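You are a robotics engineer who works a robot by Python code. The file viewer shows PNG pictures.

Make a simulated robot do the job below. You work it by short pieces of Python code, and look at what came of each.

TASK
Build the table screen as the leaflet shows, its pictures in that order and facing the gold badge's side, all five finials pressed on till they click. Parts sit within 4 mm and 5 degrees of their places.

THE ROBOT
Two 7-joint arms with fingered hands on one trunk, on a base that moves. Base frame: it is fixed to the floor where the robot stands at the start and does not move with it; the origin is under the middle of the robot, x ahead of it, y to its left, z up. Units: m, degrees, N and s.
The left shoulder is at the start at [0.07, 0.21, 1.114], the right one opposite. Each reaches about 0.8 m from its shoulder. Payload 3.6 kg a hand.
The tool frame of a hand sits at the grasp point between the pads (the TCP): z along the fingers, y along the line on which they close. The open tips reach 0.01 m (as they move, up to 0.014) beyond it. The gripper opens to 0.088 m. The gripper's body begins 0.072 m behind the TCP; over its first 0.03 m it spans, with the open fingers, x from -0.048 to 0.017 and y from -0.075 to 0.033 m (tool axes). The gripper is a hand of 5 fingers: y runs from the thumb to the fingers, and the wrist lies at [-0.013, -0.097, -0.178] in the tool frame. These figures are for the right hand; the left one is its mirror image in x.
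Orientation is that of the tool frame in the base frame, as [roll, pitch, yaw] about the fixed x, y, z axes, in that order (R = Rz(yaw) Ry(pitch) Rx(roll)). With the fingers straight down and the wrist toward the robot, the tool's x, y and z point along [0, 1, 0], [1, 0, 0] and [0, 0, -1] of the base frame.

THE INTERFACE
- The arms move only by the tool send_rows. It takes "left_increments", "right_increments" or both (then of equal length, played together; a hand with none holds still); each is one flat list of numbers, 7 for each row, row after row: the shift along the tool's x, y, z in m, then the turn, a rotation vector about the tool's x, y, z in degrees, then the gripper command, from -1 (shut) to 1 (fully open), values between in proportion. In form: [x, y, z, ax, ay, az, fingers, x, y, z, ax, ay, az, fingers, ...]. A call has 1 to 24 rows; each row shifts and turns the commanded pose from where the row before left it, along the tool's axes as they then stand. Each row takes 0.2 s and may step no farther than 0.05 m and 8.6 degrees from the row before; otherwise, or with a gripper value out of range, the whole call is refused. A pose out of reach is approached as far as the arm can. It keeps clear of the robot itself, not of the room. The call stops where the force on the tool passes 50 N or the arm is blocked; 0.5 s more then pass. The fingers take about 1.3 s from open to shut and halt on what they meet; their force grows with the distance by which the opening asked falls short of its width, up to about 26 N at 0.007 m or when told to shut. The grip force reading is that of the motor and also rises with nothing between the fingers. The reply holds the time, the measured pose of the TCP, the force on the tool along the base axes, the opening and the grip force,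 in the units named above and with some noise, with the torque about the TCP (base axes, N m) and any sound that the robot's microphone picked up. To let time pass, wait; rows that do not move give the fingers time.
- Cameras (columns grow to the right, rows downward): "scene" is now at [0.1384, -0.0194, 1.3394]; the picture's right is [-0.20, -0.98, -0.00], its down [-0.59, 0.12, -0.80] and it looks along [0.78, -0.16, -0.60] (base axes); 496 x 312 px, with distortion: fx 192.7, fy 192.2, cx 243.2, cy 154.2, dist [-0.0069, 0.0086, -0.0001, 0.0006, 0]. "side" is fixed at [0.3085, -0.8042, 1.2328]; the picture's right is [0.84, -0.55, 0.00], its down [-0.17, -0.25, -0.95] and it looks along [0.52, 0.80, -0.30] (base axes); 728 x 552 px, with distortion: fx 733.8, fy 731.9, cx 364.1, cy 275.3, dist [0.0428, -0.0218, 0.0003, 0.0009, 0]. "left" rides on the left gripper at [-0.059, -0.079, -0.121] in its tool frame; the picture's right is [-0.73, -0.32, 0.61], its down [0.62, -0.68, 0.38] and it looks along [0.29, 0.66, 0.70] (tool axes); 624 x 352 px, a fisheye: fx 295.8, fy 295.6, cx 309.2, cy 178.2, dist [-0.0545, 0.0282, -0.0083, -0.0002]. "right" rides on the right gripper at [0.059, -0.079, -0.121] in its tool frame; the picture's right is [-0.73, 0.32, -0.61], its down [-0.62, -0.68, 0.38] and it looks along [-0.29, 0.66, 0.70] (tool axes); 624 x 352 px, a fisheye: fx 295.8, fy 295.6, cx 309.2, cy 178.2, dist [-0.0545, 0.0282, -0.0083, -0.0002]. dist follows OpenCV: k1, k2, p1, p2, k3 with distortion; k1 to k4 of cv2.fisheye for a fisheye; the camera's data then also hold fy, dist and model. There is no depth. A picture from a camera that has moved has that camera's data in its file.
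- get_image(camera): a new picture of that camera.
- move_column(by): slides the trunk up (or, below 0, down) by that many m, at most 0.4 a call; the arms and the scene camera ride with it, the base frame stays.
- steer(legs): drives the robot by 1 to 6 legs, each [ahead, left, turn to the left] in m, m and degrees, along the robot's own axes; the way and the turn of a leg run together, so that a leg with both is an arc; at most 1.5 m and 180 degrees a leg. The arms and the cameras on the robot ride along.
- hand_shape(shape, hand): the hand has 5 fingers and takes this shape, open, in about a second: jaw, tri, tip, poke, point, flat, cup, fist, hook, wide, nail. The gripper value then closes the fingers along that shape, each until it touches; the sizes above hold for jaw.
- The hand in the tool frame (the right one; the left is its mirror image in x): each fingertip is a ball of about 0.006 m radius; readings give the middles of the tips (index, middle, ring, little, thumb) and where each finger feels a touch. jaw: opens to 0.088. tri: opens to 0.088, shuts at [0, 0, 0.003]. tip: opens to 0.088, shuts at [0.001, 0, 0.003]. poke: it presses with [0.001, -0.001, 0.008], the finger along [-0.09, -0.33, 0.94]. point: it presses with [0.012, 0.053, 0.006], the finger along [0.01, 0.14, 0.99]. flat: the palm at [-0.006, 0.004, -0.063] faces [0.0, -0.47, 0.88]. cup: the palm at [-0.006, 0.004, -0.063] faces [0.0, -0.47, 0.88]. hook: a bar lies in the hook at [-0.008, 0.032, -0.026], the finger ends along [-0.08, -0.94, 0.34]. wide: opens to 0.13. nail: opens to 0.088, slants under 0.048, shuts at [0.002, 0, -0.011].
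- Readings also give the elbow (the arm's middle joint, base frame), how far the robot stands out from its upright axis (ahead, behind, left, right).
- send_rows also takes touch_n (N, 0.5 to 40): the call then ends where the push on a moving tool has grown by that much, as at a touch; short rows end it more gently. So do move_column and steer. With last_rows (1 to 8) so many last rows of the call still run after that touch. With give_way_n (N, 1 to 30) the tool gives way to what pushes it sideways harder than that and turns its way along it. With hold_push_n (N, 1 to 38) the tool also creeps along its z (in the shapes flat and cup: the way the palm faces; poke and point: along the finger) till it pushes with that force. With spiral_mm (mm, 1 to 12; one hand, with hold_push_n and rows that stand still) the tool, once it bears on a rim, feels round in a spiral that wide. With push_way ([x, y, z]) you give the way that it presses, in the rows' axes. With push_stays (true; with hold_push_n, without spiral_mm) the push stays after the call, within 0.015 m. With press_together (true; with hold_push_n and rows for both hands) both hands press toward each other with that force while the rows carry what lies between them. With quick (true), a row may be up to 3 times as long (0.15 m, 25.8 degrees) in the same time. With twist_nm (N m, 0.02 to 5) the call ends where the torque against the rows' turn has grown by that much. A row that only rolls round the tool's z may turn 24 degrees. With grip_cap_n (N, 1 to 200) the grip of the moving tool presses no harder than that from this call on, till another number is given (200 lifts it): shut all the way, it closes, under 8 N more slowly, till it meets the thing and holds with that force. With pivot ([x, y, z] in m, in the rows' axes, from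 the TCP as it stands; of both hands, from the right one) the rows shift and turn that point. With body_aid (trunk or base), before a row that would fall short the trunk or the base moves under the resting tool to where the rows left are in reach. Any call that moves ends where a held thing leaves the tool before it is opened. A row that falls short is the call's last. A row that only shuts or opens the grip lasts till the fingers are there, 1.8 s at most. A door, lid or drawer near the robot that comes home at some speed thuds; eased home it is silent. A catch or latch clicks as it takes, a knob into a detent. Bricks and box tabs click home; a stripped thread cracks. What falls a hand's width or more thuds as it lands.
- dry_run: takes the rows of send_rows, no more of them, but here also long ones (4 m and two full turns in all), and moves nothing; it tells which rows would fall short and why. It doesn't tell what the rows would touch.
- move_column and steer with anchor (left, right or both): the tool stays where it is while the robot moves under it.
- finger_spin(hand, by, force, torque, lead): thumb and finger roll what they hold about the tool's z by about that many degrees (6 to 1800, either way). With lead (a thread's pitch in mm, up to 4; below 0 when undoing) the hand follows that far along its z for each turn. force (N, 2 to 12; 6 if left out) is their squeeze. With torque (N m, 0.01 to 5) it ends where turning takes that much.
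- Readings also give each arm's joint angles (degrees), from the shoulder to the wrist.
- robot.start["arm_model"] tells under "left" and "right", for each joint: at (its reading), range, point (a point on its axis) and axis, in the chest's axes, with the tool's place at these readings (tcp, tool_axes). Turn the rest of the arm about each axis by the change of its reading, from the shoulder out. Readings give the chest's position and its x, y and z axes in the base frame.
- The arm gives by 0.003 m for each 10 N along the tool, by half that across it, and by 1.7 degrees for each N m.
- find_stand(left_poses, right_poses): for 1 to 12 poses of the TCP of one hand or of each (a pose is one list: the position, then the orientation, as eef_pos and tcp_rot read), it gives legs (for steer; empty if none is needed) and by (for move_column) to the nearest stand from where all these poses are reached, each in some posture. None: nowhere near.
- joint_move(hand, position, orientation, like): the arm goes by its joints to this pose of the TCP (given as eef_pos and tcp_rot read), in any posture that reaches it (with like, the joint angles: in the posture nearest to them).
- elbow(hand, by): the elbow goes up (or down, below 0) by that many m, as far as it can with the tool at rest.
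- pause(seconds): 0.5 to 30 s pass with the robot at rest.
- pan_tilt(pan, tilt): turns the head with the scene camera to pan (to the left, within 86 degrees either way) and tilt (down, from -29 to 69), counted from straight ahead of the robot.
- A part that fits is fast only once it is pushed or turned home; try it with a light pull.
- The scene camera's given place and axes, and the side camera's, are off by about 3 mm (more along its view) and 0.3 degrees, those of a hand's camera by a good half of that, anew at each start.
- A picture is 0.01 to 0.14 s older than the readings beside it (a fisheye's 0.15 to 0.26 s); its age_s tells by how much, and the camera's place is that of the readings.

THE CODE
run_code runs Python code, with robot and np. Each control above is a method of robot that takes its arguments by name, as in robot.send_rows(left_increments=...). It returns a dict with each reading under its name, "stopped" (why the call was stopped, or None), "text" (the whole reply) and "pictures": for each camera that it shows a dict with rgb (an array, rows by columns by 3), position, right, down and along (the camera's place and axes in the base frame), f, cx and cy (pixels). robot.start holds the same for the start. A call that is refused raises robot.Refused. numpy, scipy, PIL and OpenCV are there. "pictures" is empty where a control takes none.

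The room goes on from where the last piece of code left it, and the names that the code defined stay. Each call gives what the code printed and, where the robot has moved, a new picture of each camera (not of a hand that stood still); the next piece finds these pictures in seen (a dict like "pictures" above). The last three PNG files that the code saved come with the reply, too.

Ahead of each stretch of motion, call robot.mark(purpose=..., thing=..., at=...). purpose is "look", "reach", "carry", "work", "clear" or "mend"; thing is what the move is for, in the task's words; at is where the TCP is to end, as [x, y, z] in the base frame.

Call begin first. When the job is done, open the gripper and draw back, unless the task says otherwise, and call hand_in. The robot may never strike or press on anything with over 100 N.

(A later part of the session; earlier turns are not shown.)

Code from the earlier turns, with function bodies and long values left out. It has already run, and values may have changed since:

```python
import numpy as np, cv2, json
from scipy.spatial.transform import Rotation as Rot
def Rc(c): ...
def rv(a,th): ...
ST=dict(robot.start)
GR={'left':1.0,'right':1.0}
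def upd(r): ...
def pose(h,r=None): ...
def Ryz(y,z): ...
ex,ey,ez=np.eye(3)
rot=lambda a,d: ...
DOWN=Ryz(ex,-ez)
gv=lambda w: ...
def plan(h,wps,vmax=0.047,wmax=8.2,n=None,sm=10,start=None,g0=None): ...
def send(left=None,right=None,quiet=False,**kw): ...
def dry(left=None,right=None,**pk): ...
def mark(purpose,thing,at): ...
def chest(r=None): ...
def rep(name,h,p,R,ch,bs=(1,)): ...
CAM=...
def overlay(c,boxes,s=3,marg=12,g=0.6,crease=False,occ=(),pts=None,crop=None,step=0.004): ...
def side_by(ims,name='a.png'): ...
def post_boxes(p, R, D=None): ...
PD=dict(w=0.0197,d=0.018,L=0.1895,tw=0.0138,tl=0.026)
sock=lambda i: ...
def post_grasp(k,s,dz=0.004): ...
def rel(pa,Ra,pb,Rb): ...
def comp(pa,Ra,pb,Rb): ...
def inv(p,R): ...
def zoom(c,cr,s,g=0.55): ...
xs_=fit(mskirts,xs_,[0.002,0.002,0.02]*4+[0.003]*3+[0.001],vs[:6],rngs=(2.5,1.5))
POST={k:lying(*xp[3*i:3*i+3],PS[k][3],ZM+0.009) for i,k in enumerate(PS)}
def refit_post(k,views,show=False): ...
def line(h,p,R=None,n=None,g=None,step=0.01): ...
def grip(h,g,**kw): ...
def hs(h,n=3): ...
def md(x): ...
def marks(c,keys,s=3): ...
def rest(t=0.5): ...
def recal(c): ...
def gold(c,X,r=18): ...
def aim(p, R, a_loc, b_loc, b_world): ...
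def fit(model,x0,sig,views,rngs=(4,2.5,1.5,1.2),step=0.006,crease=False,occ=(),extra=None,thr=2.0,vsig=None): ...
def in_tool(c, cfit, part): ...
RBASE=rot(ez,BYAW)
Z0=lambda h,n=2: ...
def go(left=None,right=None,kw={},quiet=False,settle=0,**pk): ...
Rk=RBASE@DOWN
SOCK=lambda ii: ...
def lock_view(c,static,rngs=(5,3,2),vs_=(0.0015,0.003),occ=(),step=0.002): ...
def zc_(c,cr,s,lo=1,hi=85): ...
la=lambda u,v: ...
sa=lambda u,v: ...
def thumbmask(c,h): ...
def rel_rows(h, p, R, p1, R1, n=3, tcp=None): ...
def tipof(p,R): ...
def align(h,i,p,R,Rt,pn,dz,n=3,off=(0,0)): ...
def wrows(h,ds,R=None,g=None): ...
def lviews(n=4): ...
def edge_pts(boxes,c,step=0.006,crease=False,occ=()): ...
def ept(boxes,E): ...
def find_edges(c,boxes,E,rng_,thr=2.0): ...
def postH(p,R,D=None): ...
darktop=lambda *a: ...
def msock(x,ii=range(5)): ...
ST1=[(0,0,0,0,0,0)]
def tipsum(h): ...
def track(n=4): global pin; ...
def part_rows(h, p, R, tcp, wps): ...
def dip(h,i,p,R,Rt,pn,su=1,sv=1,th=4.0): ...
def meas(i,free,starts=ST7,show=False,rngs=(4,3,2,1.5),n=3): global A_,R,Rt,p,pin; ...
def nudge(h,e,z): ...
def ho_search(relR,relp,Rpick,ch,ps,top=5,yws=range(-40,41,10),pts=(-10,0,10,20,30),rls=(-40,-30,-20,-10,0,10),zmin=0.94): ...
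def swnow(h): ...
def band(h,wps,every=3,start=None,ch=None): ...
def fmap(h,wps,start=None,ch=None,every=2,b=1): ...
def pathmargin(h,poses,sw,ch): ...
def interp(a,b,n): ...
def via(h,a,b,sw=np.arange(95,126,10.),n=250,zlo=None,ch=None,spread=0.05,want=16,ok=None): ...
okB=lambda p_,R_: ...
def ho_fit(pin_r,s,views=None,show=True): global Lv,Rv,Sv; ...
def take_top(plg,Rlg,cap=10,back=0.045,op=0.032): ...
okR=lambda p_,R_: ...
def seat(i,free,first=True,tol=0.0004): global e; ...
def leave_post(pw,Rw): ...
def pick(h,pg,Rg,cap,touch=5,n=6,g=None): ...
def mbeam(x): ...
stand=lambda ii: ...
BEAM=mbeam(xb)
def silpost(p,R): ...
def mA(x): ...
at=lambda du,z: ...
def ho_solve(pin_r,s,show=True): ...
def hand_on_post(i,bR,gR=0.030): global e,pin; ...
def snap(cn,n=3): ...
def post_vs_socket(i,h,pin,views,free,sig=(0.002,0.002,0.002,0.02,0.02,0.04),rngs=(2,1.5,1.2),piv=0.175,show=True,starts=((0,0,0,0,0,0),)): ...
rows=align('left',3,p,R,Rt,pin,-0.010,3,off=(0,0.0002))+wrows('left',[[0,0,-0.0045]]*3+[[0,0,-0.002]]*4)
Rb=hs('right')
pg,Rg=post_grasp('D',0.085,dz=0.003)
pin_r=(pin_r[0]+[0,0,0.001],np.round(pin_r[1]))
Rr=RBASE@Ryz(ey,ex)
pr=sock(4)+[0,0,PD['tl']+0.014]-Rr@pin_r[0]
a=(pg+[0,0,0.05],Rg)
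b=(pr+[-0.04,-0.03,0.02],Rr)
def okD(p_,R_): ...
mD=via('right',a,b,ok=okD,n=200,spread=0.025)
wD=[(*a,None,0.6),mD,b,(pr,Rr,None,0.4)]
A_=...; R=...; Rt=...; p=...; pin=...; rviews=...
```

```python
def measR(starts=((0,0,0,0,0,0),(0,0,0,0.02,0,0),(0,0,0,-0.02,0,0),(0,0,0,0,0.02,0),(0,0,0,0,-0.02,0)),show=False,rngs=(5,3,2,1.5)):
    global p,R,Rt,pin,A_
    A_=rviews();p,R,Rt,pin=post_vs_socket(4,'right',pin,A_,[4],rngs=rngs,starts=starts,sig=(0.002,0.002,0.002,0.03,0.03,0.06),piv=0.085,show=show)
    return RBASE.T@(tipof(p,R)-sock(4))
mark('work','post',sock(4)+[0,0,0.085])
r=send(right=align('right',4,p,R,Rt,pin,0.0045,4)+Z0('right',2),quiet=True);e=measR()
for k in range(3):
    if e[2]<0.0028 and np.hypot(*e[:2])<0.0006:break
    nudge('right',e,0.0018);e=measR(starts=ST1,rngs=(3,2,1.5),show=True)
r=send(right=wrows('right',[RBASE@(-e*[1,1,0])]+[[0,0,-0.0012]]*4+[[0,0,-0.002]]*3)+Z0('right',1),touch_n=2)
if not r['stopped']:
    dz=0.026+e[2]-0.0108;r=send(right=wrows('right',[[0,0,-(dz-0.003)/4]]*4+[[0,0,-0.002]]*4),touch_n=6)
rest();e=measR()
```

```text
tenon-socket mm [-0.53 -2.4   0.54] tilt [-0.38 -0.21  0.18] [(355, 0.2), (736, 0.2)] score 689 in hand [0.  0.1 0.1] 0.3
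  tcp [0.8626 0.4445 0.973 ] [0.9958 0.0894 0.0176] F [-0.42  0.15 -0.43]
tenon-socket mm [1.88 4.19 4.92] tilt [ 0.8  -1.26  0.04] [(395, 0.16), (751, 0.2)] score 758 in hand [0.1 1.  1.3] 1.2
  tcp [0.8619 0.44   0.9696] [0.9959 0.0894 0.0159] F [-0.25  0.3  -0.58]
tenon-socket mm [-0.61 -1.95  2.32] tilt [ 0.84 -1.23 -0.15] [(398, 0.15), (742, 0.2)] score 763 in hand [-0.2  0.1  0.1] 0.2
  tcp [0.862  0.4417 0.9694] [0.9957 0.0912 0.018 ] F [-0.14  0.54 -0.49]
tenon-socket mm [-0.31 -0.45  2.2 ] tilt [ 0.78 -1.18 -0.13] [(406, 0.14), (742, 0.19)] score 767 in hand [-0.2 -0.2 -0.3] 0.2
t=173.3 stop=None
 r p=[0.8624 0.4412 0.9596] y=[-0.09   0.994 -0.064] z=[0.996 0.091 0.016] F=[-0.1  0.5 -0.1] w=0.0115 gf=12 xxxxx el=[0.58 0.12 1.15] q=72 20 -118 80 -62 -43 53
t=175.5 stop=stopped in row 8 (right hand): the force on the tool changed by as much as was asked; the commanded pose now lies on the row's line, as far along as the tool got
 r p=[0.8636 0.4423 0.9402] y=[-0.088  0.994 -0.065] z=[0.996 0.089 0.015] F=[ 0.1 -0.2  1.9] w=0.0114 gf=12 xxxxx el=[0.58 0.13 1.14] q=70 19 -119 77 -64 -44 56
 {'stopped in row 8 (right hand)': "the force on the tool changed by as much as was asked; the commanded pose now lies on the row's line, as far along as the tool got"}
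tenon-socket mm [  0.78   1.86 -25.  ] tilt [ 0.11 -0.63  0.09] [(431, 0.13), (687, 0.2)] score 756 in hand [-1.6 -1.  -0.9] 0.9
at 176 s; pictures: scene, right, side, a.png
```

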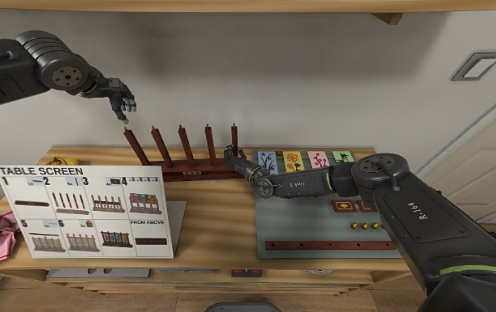

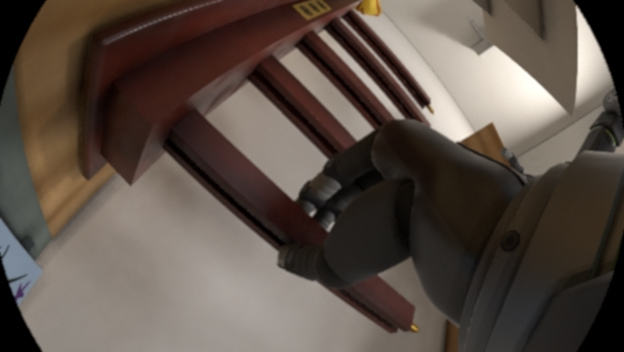

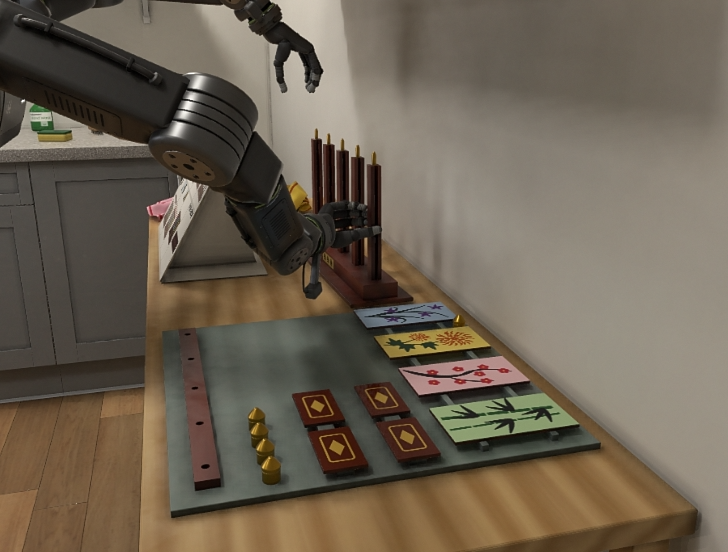

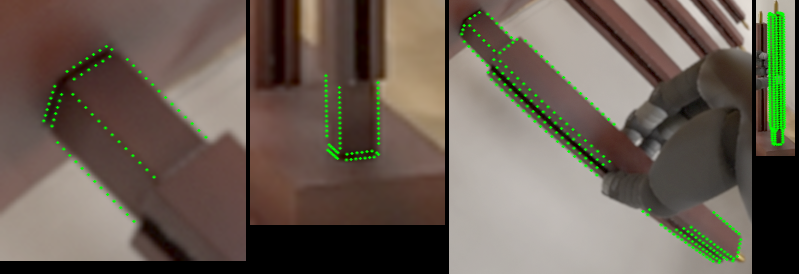

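```python
STANDING=[0,1,2,3,4]
SK={i:(np.array([xs_[3*i],xs_[3*i+1],0.8385]),rv(ez,xs_[3*i+2])) for i in range(4)}
def skirt_grasp(i,off=0.012): 
    p_,R_=SK[i];return p_+R_[:,1]*off+[0,0,0.0023],R_@DOWN
pg,Rg=skirt_grasp(1)
mark('clear','post',pg+[0,0,0.05]);grip('right',gv(0.034),quiet=True)
pR,RR=pose('right');aR=(pR-RR[:,2]*0.05+[0,0,0.015],RR);bR=(pg+[0,0,0.05],Rg)
okR2=lambda p_,R_:min((p_+R_@CAM['right'][0])[2]-0.885,p_[2]-0.89,0.83-p_[0])>0
mR=via('right',aR,bR,ok=okR2,n=120,spread=0.02)
mark('reach','skirt',pg)
r=go(right=[(*aR,None,0.5),mR,(*bR,gv(0.056))],settle=2)
Rb=hs('right');Lv=hs('left',5);Sv=snap('side')
side_by([zoom(Lv,(355,180,405,225),8),zoom(Lv,(435,120,485,165),8),zoom(Lv,(495,60,545,105),8)])
```

```text
via margin 25 [0. 0. 0. 0. 0. 0.] rot 63+63
t=182.7 stop=None
 r p=[ 0.6852 -0.0234  0.8904] y=[ 1.    -0.005 -0.003] z=[-0.003  0.004 -1.   ] F=[ 1.5  0.2 -0.5] w=0.0574 gf=0  el=[ 0.36 -0.1   1.24] q=74 85 -109 104 46 -25 49
 {'right_mean force': [-0.09, -0.03, -0.2]}
at 183 s; pictures: scene, right, side, a.png
```

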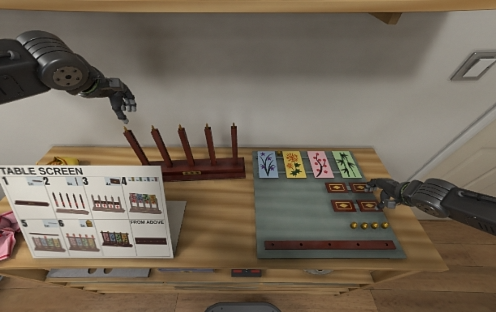

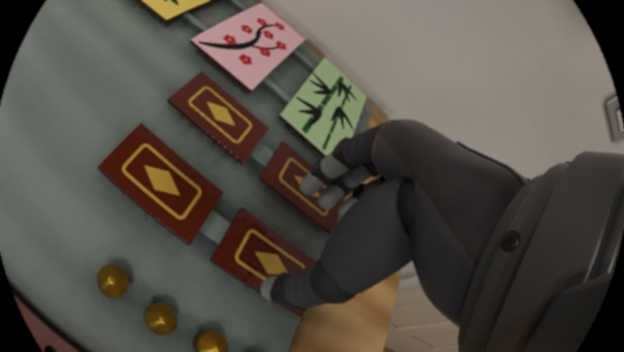

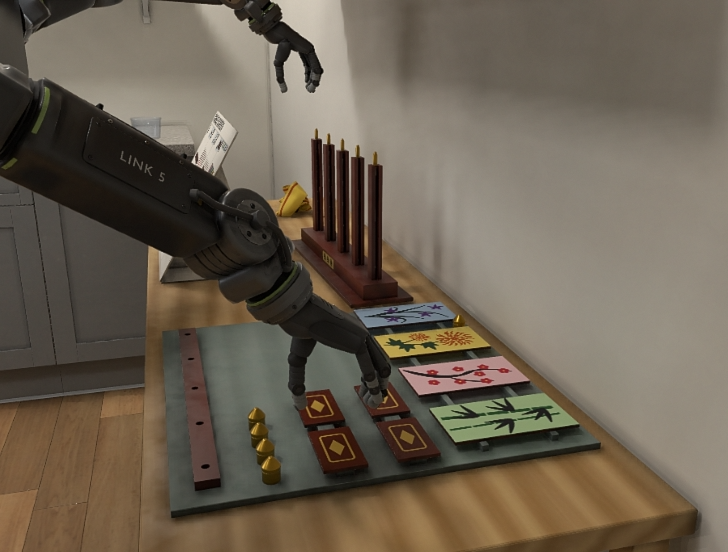

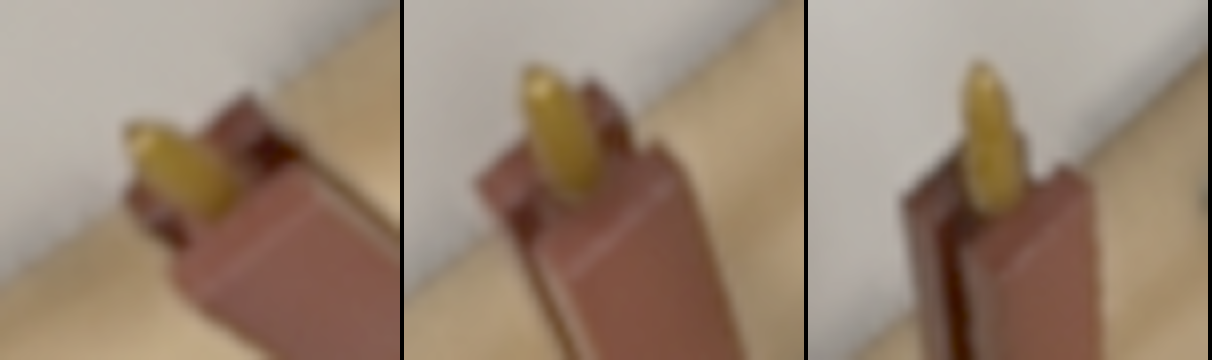

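```python
def upright(i,t=(0,0,0,0,0)):
    R=RBASE@Rot.from_rotvec(t[:3]).as_matrix();return sock(i)+RBASE@[t[3],t[4],0],R@np.array([[0,1,0],[1,0,0],[0,0,-1.]])@np.diag([1,-1,-1.])
print(np.linalg.det(upright(0)[1]),upright(0)[1].round(2))
PT=np.zeros((5,5))
mstand=lambda x,ii=range(5):[b for i in ii for j,b in enumerate(postH(*upright(i,x[5*i:5*i+5]))) if j!=2]
stand=lambda ii:[post_boxes(*upright(i,PT[i]))[0] for i in ii]
Lk=lock_view(Lv,BEAM,occ=stand(range(5)),step=0.003)
x=fit(lambda x:mstand(x)+BEAM,np.zeros(25),[0.004,0.004,0.03,0.0003,0.0003]*5,[Lk,Sv],rngs=(3,2,1.5),step=0.004,vsig=[(0.001,0.002),(5e-5,3e-5)]);print(fit.info)
PT=x.reshape(5,5);print(np.c_[np.degrees(PT[:,:3]),PT[:,3:]*1000].round(2))
print([ (RBASE.T@(upright(i,PT[i])[0]+upright(i,PT[i])[1][:,2]*0.19-sock(i))*1000).round(1)[:2] for i in range(5)])
SKD=dict(H=0.045,W=0.0762,t=0.003)
def skirt_boxes(p,R,border=True):
    # R cols: x up the skirt, y along its width, z out of its face; p its middle
    b=[(p,R,np.array([SKD['H'],SKD['W'],SKD['t']])/2,lambda ax,si,sj,vi,vj:'in' if vi!=vj else False)]
    return b
def refit_skirt(i,views):
    p_,R_=SK[i];x=fit(lambda x:skirt_boxes(p_+[x[0],x[1],0],R_@rv(ez,x[2])),[0,0,0],[0.002,0.002,0.02],views,rngs=(5,3,2),step=0.003);print('skirt',i,(x*1000).round(1),fit.info);SK[i]=(p_+[x[0],x[1],0],R_@rv(ez,x[2]))
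for i in (0,2,1):refit_skirt(i,[Rb])
pg,Rg=skirt_grasp(1);print(pg,SK[1][0])
bay=lambda j:(sock(j)+sock(j+1))/2
def sk_target(j,z): return bay(j)+[0,0,z],RBASE@np.stack([-ez,-ey,-ex],1)   # skirt pose upright, its far edge down
pin_s=rel(pg,Rg,*SK[1]);pr,Rr=comp(*sk_target(3,0.19+0.0225+0.008),*inv(*pin_s));print(pr,Rr.round(2),pin_s)
rep('entry','right',pr,Rr,chest());rep('bottom','right',pr-[0,0,0.175],Rr,chest())
```

```text
0.9999999999999999 [[-0.05 -1.    0.  ]
 [ 1.   -0.05  0.  ]
 [ 0.    0.    1.  ]]
[(1329, 0.18), (1528, 0.12)]
[[-0.06 -0.08 -1.54 -0.49  0.25]
 [-0.03  0.   -1.36 -0.02  0.18]
 [ 0.07  0.02 -1.55  0.07 -0.2 ]
 [ 0.08 -0.04 -0.64 -0.08  0.11]
 [ 0.09 -0.07 -0.33  0.13 -0.2 ]]
[array([-0.8,  0.5]), array([-0. ,  0.3]), array([ 0.1, -0.4]), array([-0.2, -0.1]), array([-0.1, -0.5])]
skirt 0 [-2.  -1.5  1.7] [(80, 0.25)]
skirt 2 [-2.1 -1.3 -0.4] [(79, 0.25)]
skirt 1 [-1.8 -1.3  7.1] [(53, 0.14)]
[ 0.6848 -0.0236  0.8408] [ 0.6848 -0.0356  0.8385]
[0.8661 0.4767 1.0761] [[ 0.05  0.    1.  ]
 [-1.   -0.    0.05]
 [-0.   -1.    0.  ]] (array([-0.012 , -0.    ,  0.0023]), array([[ 0.,  1.,  0.],
       [ 1.,  0.,  0.],
       [ 0.,  0., -1.]]))
entry L0.48 |- sw 5..155 b125 m20 q104 -1 -123 85 47 -60 -71
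bottom L0.54 |- sw -5..135 b95 m21 q68 -2 -111 64 16 -59 -78
at 183 s; pictures: none, as the robot has not moved
```

```python
def carry_skirt(j,pg,Rg,pin_s,yaw=0):
    pt,Rt_=sk_target(j,0.19+0.0225+0.008);pr,Rr=comp(pt-RBASE[:,0]*0.02,Rt_,*inv(*pin_s))
    a=(pg+[0,0,0.05],Rg);b=(pr+[-0.04,-0.02,0.005],Rr)
    r_=Rot.from_matrix(Rr@Rg.T).as_rotvec();ax=r_/np.linalg.norm(r_);th=np.linalg.norm(r_)
    if ax[0]>0:ax,th=-ax,2*np.pi-th
    m=((a[0]+b[0])/2+[0,0,0.02],rv(ax,th/2)@Rg)
    return [(*a,None,0.6),m,b,(pr,Rr,None,0.4)],pr,Rr
wS,pr,Rr=carry_skirt(3,pg,Rg,pin_s)
r=dry(right=[(pg,Rg)]+wS+[(pr+[0.02,0,-0.175],Rr)])
if r['text'].startswith('every'):
    mark('reach','skirt',pg)
    ok=pick('right',pg,Rg,7,touch=3);print(ST['right_fingertips'],ST['right_touch'])
```

```text
33 rows: every row is in reach
right fingertips at the last pose, as now bent (base frame): [[0.974, 0.189, 0.868], [0.977, 0.202, 0.867], [0.977, 0.217, 0.867], [0.971, 0.232, 0.865], [0.974, 0.194, 0.935]]
t=185.6 stop=None
 r p=[ 0.6848 -0.0241  0.84  ] y=[ 1.     0.002 -0.002] z=[-0.002  0.002 -1.   ] F=[ 0.   0.3 -0.6] w=0.0576 gf=0  el=[ 0.38 -0.09  1.22] q=71 79 -115 97 31 -18 64
t=186.9 stop=None
 r p=[ 0.6847 -0.024   0.8401] y=[ 1.     0.002 -0.002] z=[-0.002 -0.    -1.   ] F=[ 0.5 -0.2  0.3] w=0.0350 gf=6 x--xx el=[ 0.38 -0.09  1.22] q=71 79 -115 97 31 -18 64
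 {'right_mean force': [0.03, -0.07, -0.16]}
186.9 idx [ 5.  23.2  3.2] mid [-8.6 20.3  3.4] th [  0.9 -26.    2.7] w 35.0 gf 6.4
[[0.005, 0.0232, 0.0032], [-0.0086, 0.0203, 0.0034], [-0.0228, 0.0216, -0.0002], [-0.0363, 0.0192, -0.0102], [0.0009, -0.026, 0.0027]] [[0.0058, 0.024, -0.008], None, None, [-0.0351, 0.0179, -0.0055], [0.0005, -0.0207, 0.0023]]
at 187 s; pictures: scene, right, side
```

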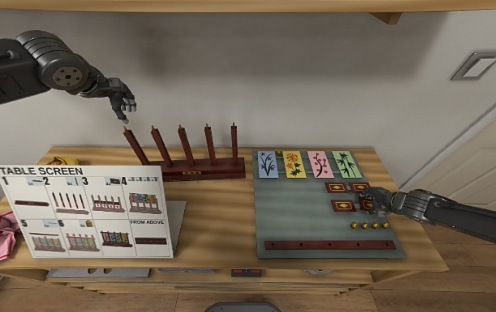

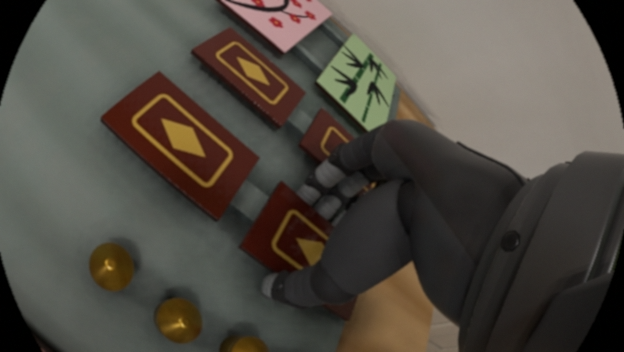

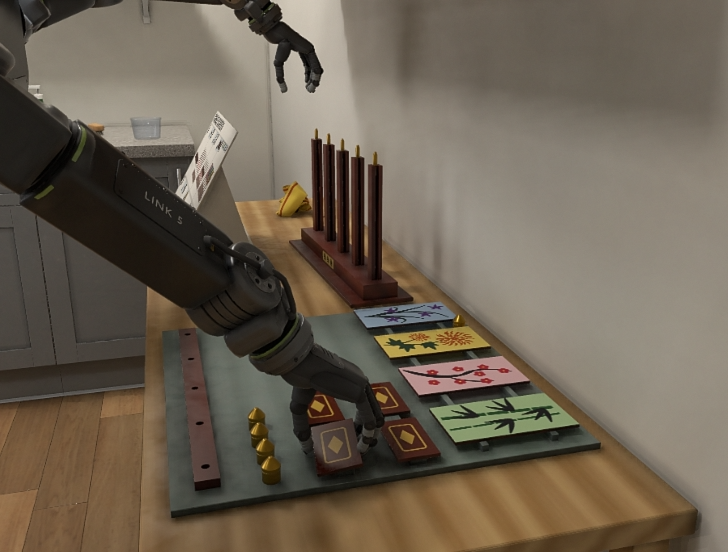

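```python
rest();tipsum('right');print(ST['right_touch'])
Rv=hs('right');Sv=snap('side',4)
side_by([zoom(Rv,(230,150,380,330),4),zoom(Sv,(280,380,390,485),7)])
```

```text
187.5 idx [ 4.2 19.1  2.9] mid [-9.9 15.6  3.6] th [ -0.5 -27.1   3.5] w 29.9 gf 6.9
[[0.007, 0.0217, -0.0075], [-0.0101, 0.0203, -0.0059], [-0.0228, 0.0195, -0.0051], [-0.0362, 0.0157, -0.0059], [0.0002, -0.0228, 0.0004]]
at 187 s; pictures: scene, right, side, a.png
```

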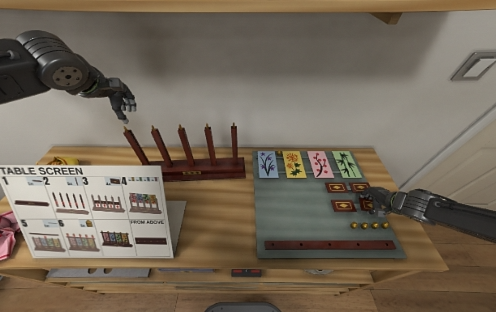

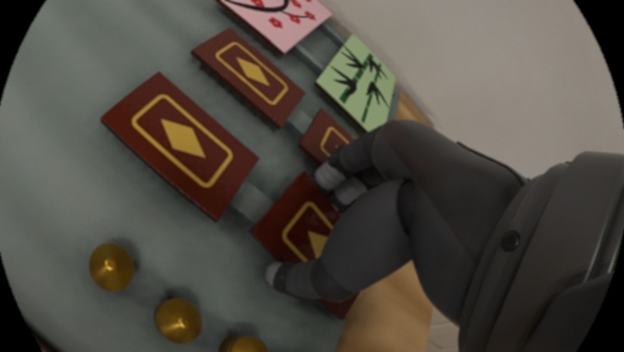

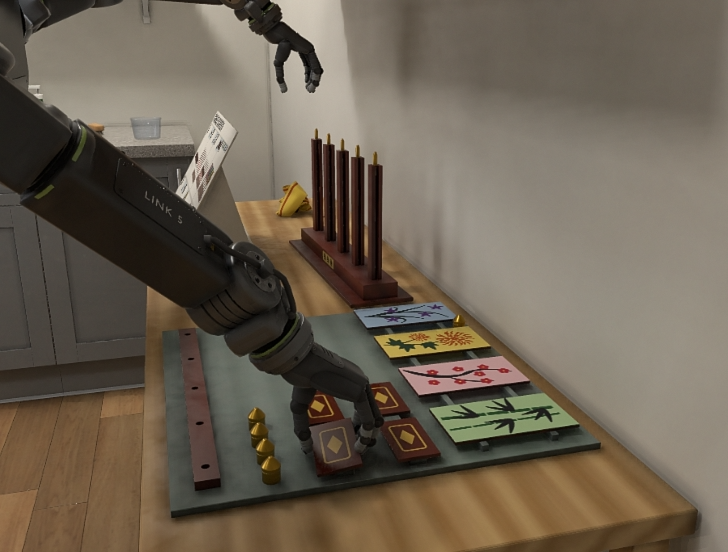

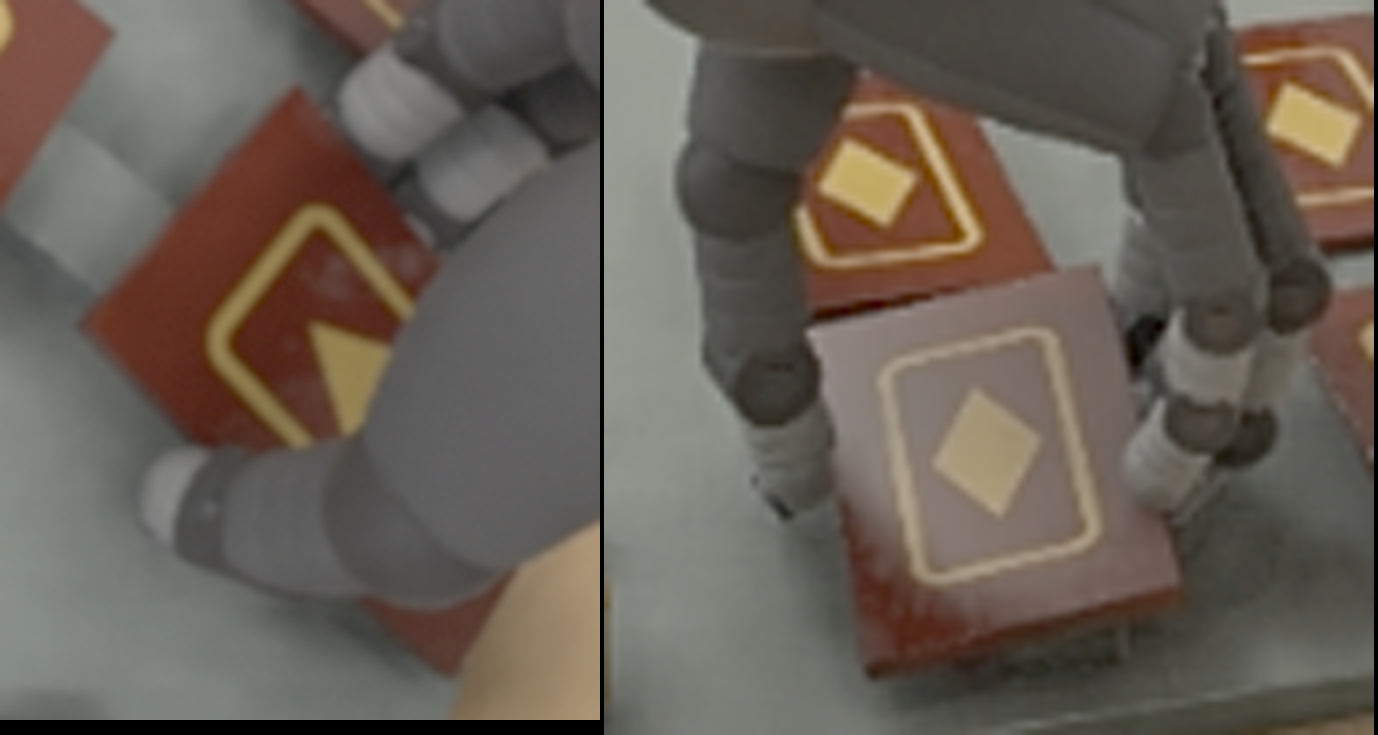

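```python
def skirt_boxes(p,R):
    # R cols: x up the skirt, y along its width, z out of its face; p its middle. Outline, and the gold diamond.
    b=[(p,R,np.array([SKD['H'],SKD['W'],SKD['t']])/2,lambda ax,si,sj,vi,vj:bool(vi!=vj))]
    a,c_=SKD.get('da',0.0085),SKD.get('db',0.0155);f=p+R[:,2]*(SKD['t']/2+0.0005)
    for sx in (1,-1):
        for sy in (1,-1):
            e=np.array([sx*a,-sy*c_,0]);L_=np.linalg.norm(e);e/=L_;n=np.array([sx*c_,sy*a,0])/L_
            M=np.stack([e,n,np.cross(e,n)],1)
            b.append((f+R@np.array([sx*a/2,sy*c_/2,0]),R@M,np.array([L_/2,1e-5,1e-5]),lambda ax,si,sj,vi,vj:(0,1,0) if (ax==0 and si==1 and sj==1) else False))
    return b
def md_(x):
    SKD.update(da=x[0],db=x[1]);return [b for i in (0,2) for b in skirt_boxes(*SK[i])]
x=fit(md_,[0.0085,0.0155],[0.003,0.003],[Rb],rngs=(5,3,2),step=0.003);md_(x);print(x,fit.info)
mark('carry','skirt',pr)
r=send(right=wrows('right',[[0,0,0.007]]*3)+Z0('right',3));tipsum('right');print(ST['right_touch'])
def plate_fit(boxf,h,pin,views,starts=((0,0,0,0,0,0),),sig=(0.003,0.003,0.003,0.08,0.08,0.08),rngs=(8,5,3,2,1.5),static=(),occ=(),vs_=(0.001,0.002),step=0.003):
    own=[j for j,c in enumerate(views) if c['name']==h][0];c=views[own]
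    p0,R0=comp(c['position'],Rc(c),*rel(*CAM[h],*pin));static=list(static)
    P_=lambda x:(p0+R0@x[:3],R0@Rot.from_rotvec(x[3:]).as_matrix());best=None
    for s0 in starts:
        x=fit(lambda x:boxf(*P_(x))+static,s0,sig,views,rngs=rngs,step=step,occ=occ,vsig=[vs_ if c['name']!='side' else (0.00005,0.00003) for c in views])
        if best is None or fit.score>best[0]:best=(fit.score,x,fit.views,fit.info,fit.sd)
    sc,x,fv,info,sd=best;pf=P_(x);pn=in_tool(views[own],fv[own],pf)
    print('score %.0f'%sc,info,'in hand moved',((pn[0]-pin[0])*1000).round(1),Rot.from_matrix(pn[1]@pin[1].T).as_rotvec(degrees=True).round(1),'sd',(sd[:3]*1000).round(1),np.degrees(sd[3:]).round(1))
    plate_fit.views=fv
    return pf,pn
pin=(pin_s[0]+[0,-0.002,-0.005],rot(ex,-9)@pin_s[1])
Rv=hs('right');Sv=snap('side')
pf,pin=plate_fit(skirt_boxes,'right',pin,[Rv,Sv],starts=[(0,0,0,a,b,0) for a in (0,0.08,-0.08) for b in (0,0.06,-0.06)])
side_by([overlay(c,skirt_boxes(*pf),s,step=0.003) for c,s in zip(plate_fit.views,(3,5))]);print(pin)
```

```text
[0.008  0.0153] [(204, 0.23)]
t=189.2 stop=None
 r p=[ 0.6842 -0.0231  0.8612] y=[ 1.     0.002 -0.002] z=[-0.002  0.003 -1.   ] F=[ 0.6 -0.1 -1.3] w=0.0245 gf=7 x-xxx el=[ 0.37 -0.09  1.23] q=75 82 -115 100 38 -21 57
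 {'right_mean force': [-0.05, 0.09, 0.1]}
189.2 idx [ 5.4 13.   1.6] mid [-8.8 12.   2.3] th [  0.9 -22.2   1.8] w 24.5 gf 6.6
[[0.008, 0.0224, -0.0305], None, [-0.0253, 0.02, -0.0069], [-0.0343, 0.0196, -0.0049], [-0.0009, -0.017, -0.0008]]
score 37 [(24, 1.32), (90, 0.54)] in hand moved [ 0.  -0.4 -0.5] [-1.9 -1.3 -3.5] sd [0.2 0.9 0.6] [0.3 1.  0.4]
(array([-0.012 , -0.0024, -0.0032]), array([[ 0.0638,  0.9979,  0.0117],
       [ 0.9802, -0.0604, -0.1887],
       [-0.1876,  0.0235, -0.982 ]]))
at 189 s; pictures: scene, right, side, a.png
```

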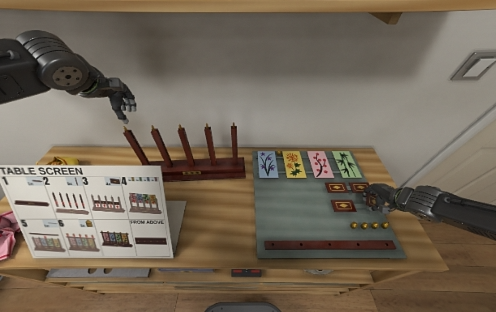

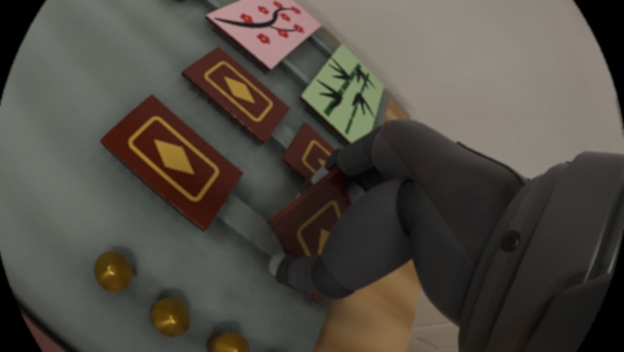

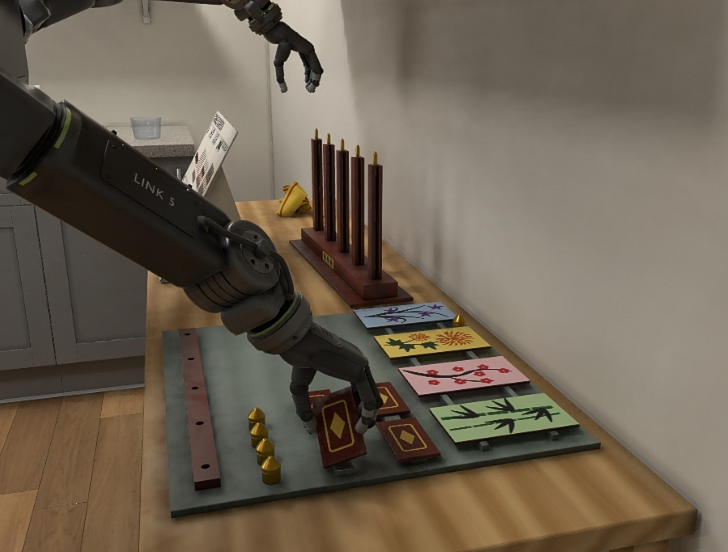

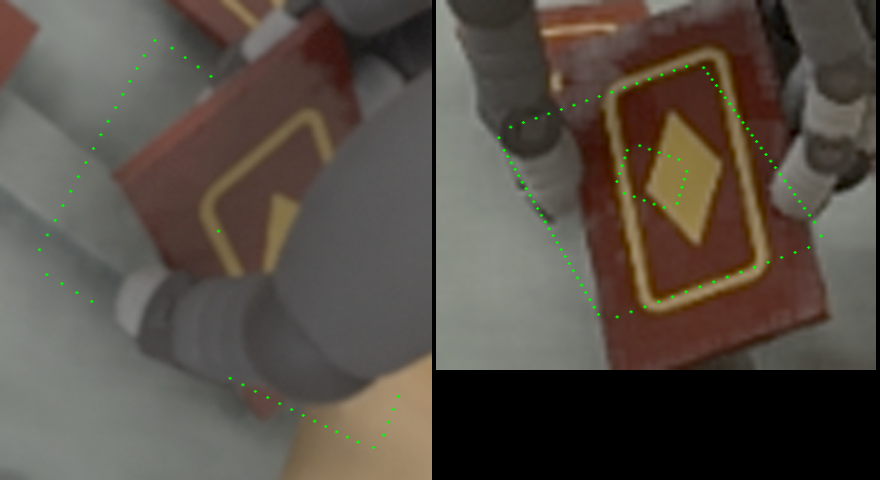

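```python
mark('mend','skirt',pg+[0,0,0.002])
ws=[0.026,0.030,0.034,0.038,0.042,0.046,0.050,0.056]
dz=[-0.003,-0.003,-0.003,-0.003,-0.003,-0.002,-0.001,0]
rows=[wrows('right',[[0,0,z]],g=gv(w_))[0] for z,w_ in zip(dz,ws)]
r=send(right=rows+[[0,0,0,0,0,0,gv(0.056)]]*3,touch_n=5);tipsum('right')
```

```text
t=192.0 stop=None
 r p=[ 0.6858 -0.0233  0.8445] y=[ 1.     0.002 -0.002] z=[-0.002  0.003 -1.   ] F=[-1.1  0.3  0.4] w=0.0553 gf=0  el=[ 0.38 -0.09  1.22] q=71 80 -114 98 33 -19 63
 {'right_mean force': [-0.1, 0.36, -0.23]}
192.0 idx [ 6.8 33.   4. ] mid [-8.7 33.9  2.7] th [ -0.3 -34.4   1.7] w 55.3 gf 0.1
at 192 s; pictures: scene, right, side
```

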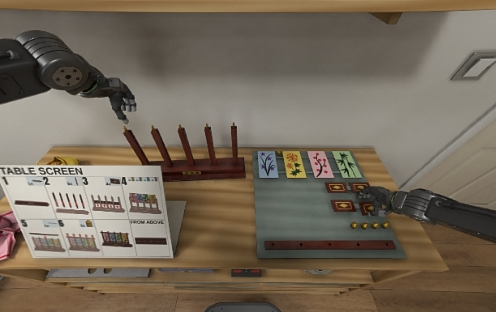

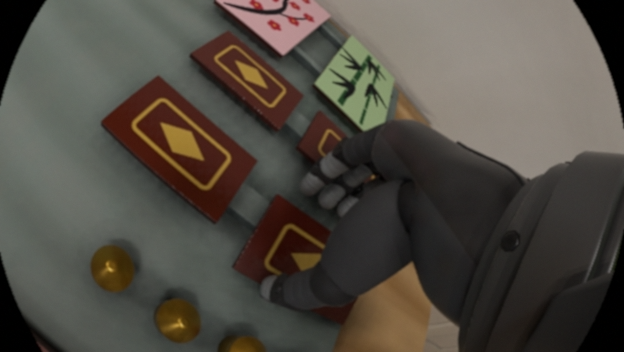

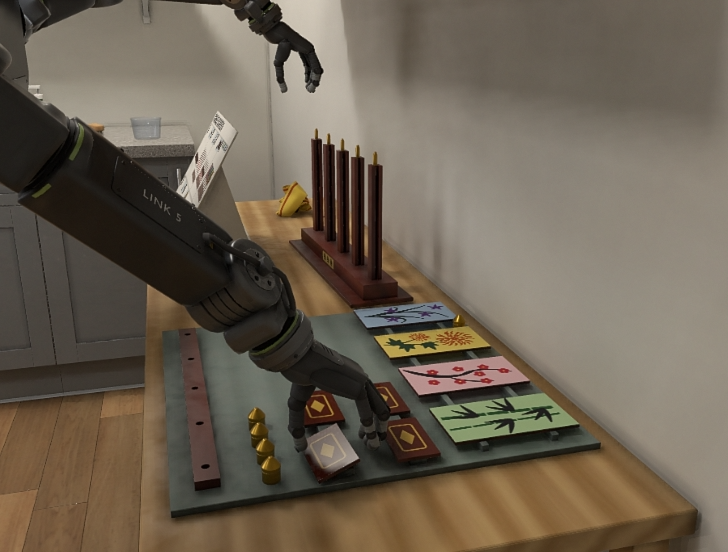

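```python
rest();tipsum('right');print(ST.get('right_touch'))
Rv=hs('right');Sv=snap('side',4)
side_by([zoom(Rv,(210,150,380,340),4),zoom(Sv,(280,390,390,490),7)])
```

```text
192.5 idx [ 6.8 33.   4. ] mid [-8.7 33.9  2.7] th [ -0.3 -34.4   1.7] w 55.3 gf 0.1
[[0.008, 0.0224, -0.0305], None, [-0.0253, 0.02, -0.0069], [-0.0343, 0.0196, -0.0049], [-0.0009, -0.017, -0.0008]]
at 193 s; pictures: scene, side, a.png
```

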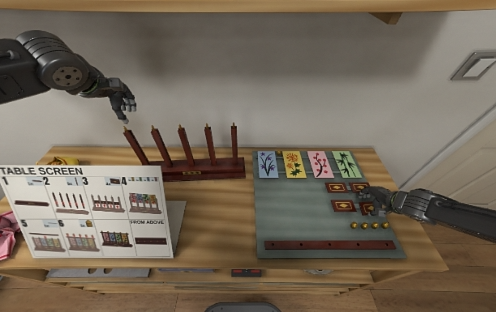

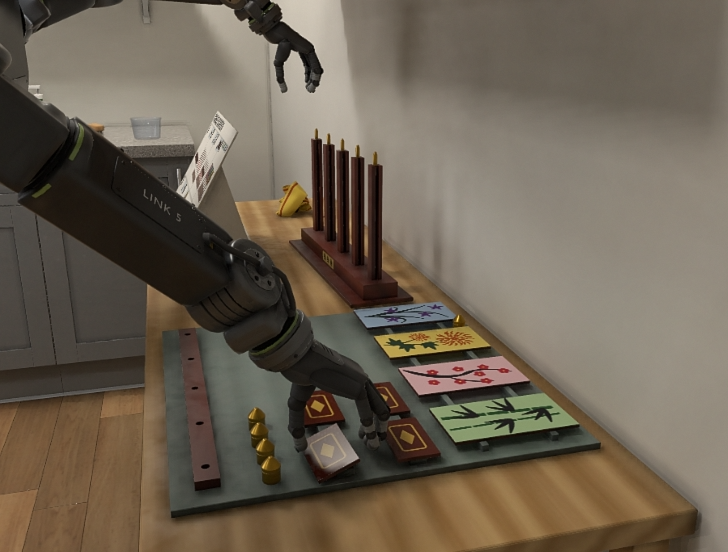

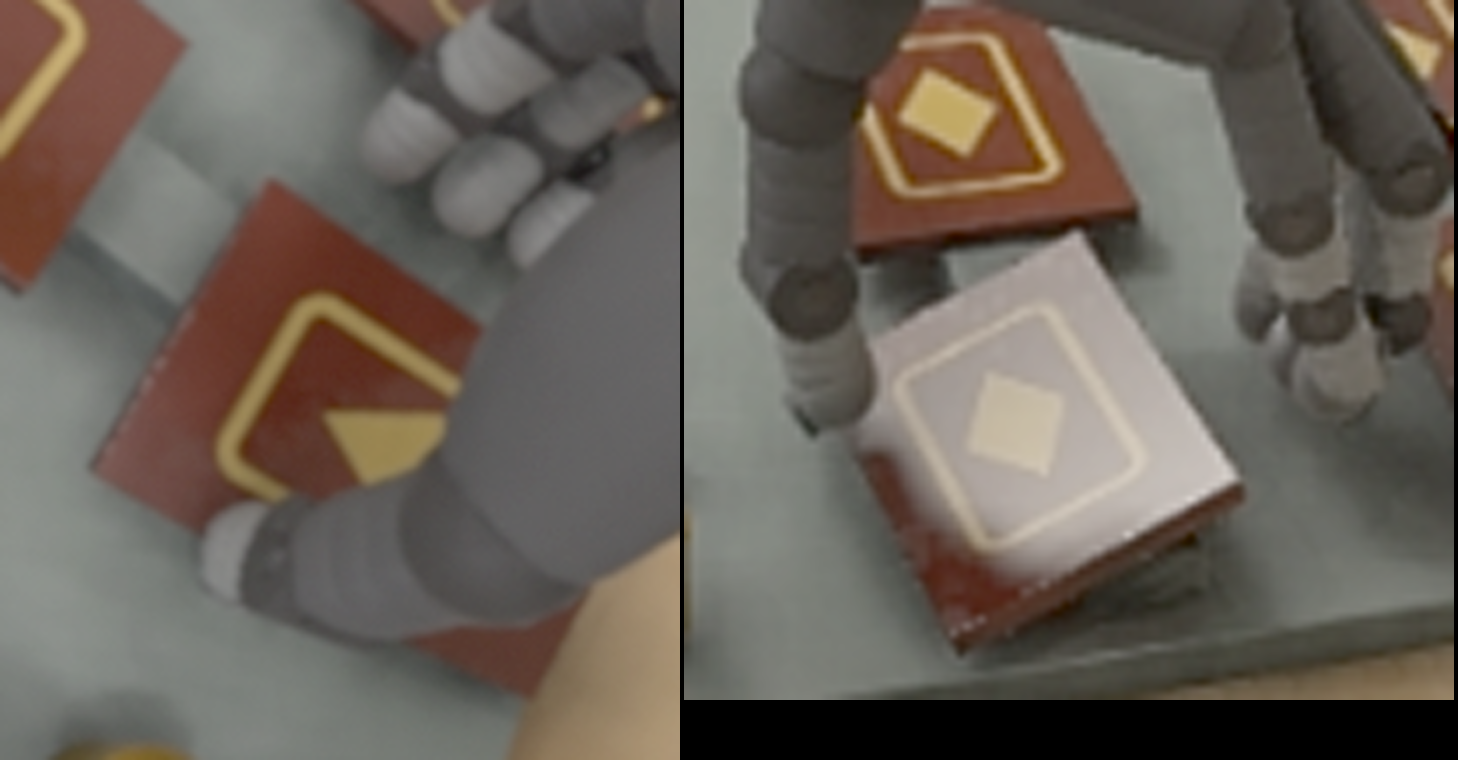

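```python
r=send(right=wrows('right',[[-0.001,0,0.008],[-0.001,0,0.012],[-0.001,0,0.008]]),quiet=True)
r=upd(robot.hand_shape(shape='tri',hand='right'));GR['right']=1.0;print(r['right_fingertips'])
r=send(right=[[0,0,0,0,0,0,gv(0.056)]]+[[0,0,0,0,0,0,gv(0.056)]]*2);print(r['right_fingertips'])
Rv=hs('right');Sv=snap('side')
guess=(np.array([0.6735,-0.037,0.839]),rot(ez,6)@rot(ey,-21))
pf,pn=plate_fit(skirt_boxes,'right',rel(*pose('right'),*guess),[Rv,Sv],starts=[(a,b,0,0,0,c_) for a in (0,0.003,-0.003) for b in (0,0.003,-0.003) for c_ in (0,)]+[(0,0,0,0,0,-0.1),(0,0,0,0,0,0.08)],static=skirt_boxes(*SK[0])+skirt_boxes(*SK[2]))
print(pf[0],Rot.from_matrix(pf[1]).as_euler('xyz',degrees=True))
side_by([overlay(c,skirt_boxes(*pf),s,step=0.003) for c,s in zip(plate_fit.views,(3,5))])
```

```text
[[0.0066, 0.0491, 0.0027], [-0.0079, 0.0497, 0.0032], [-0.0204, -0.006, -0.0424], [-0.0309, -0.0089, -0.0473], [0.0001, -0.0496, 0.0004]]
t=195.7 stop=None
 r p=[ 0.6839 -0.0239  0.8717] y=[ 1.     0.002 -0.002] z=[-0.002  0.003 -1.   ] F=[ 0.6  0.3 -0.7] w=0.0556 gf=0  el=[ 0.36 -0.1   1.23] q=76 84 -114 102 41 -22 54
 {'right_mean force': [0.14, 0.16, -0.16]}
[[0.0071, 0.0345, 0.0031], [-0.0079, 0.0338, 0.0037], [-0.0202, -0.0062, -0.0457], [-0.031, -0.0073, -0.0512], [-0.0002, -0.035, 0.0021]]
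score 293 [(259, 0.14), (261, 0.71)] in hand moved [-0.9  3.9 -1.5] [-0.5 -3.4  3.6] sd [0.1 0.1 0.2] [0.2 0.7 0.2]
[ 0.6751 -0.0378  0.8393] [ -3.7967 -21.1107   3.9337]
at 196 s; pictures: scene, right, side, a.png
```

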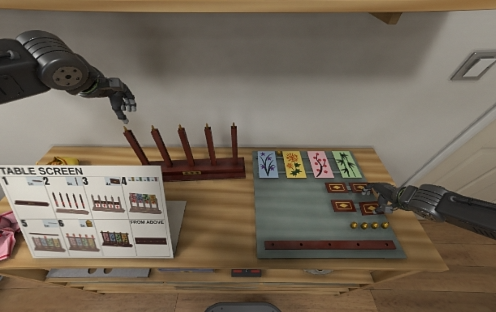

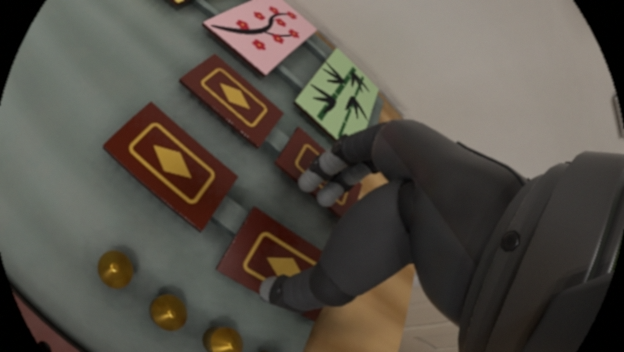

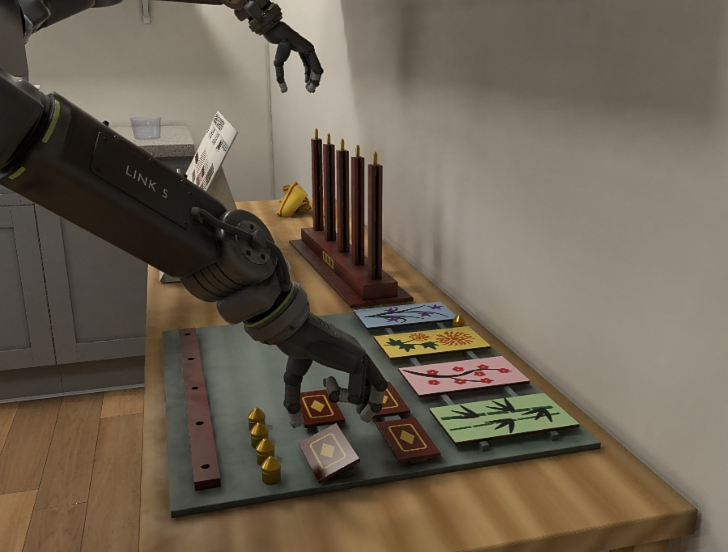

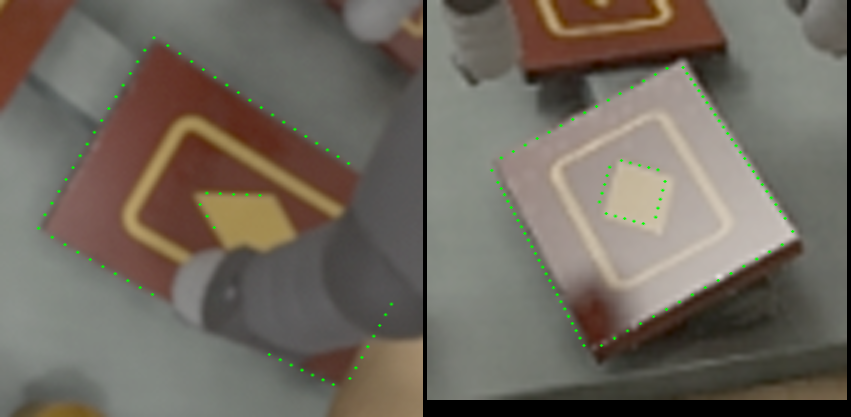

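```python
mark('mend','skirt',[0.686,-0.035,0.84])
Rg=rot(ez,0)@DOWN
r=send(right=line('right',[0.6805,-0.035,0.848],Rg,n=3),quiet=True)
r=send(right=wrows('right',[[0,0,-0.002]]*8),touch_n=2)
if r['stopped']:
    zt=pose('right')[0][2];print('touch at',zt,r.get('right_touch'));tipsum('right')
    rows=wrows('right',[[0,0,0.001]])+[wrows('right',[[0.002,0,0]],g=gv(w_))[0] for w_ in (0.052,0.048,0.044)]+[[0,0,0,0,0,0,gv(0.044)]]*2+[wrows('right',[[-0.0015,0,0.001]],g=gv(w_))[0] for w_ in (0.050,0.056)]+[[0,0,0,0,0,0,gv(0.056)]]*3
    r=send(right=rows)
    Rv=hs('right');Sv=snap('side');side_by([zoom(Rv,(210,150,380,340),3),zoom(Sv,(280,390,390,490),5)])
```

```text
t=198.9 stop=stopped in row 7 (right hand): the force on the tool changed by as much as was asked; the commanded pose now lies on the row's line, as far along as the tool got
 r p=[ 0.6801 -0.0349  0.8379] y=[1.    0.    0.003] z=[ 0.003 -0.003 -1.   ] F=[-0.8  0.6 -0.6] w=0.0554 gf=0  el=[ 0.38 -0.09  1.22] q=68 80 -112 96 30 -17 64
 {'stopped in row 7 (right hand)': "the force on the tool changed by as much as was asked; the commanded pose now lies on the row's line, as far along as the tool got"}
touch at 0.8379 None
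198.9 idx [ 7.1 34.5  3.1] mid [-7.9 33.8  3.7] th [ -0.2 -35.    2.1] w 55.4 gf 0.1
t=201.1 stop=None
 r p=[ 0.6831 -0.0341  0.8401] y=[1.    0.    0.003] z=[ 0.003 -0.003 -1.   ] F=[-0.4  0.7 -0.6] w=0.0546 gf=0  el=[ 0.37 -0.09  1.22] q=69 80 -113 96 32 -17 63
 {'right_mean force': [0.12, 0.03, -0.24]}
at 201 s; pictures: scene, right, side, a.png
```

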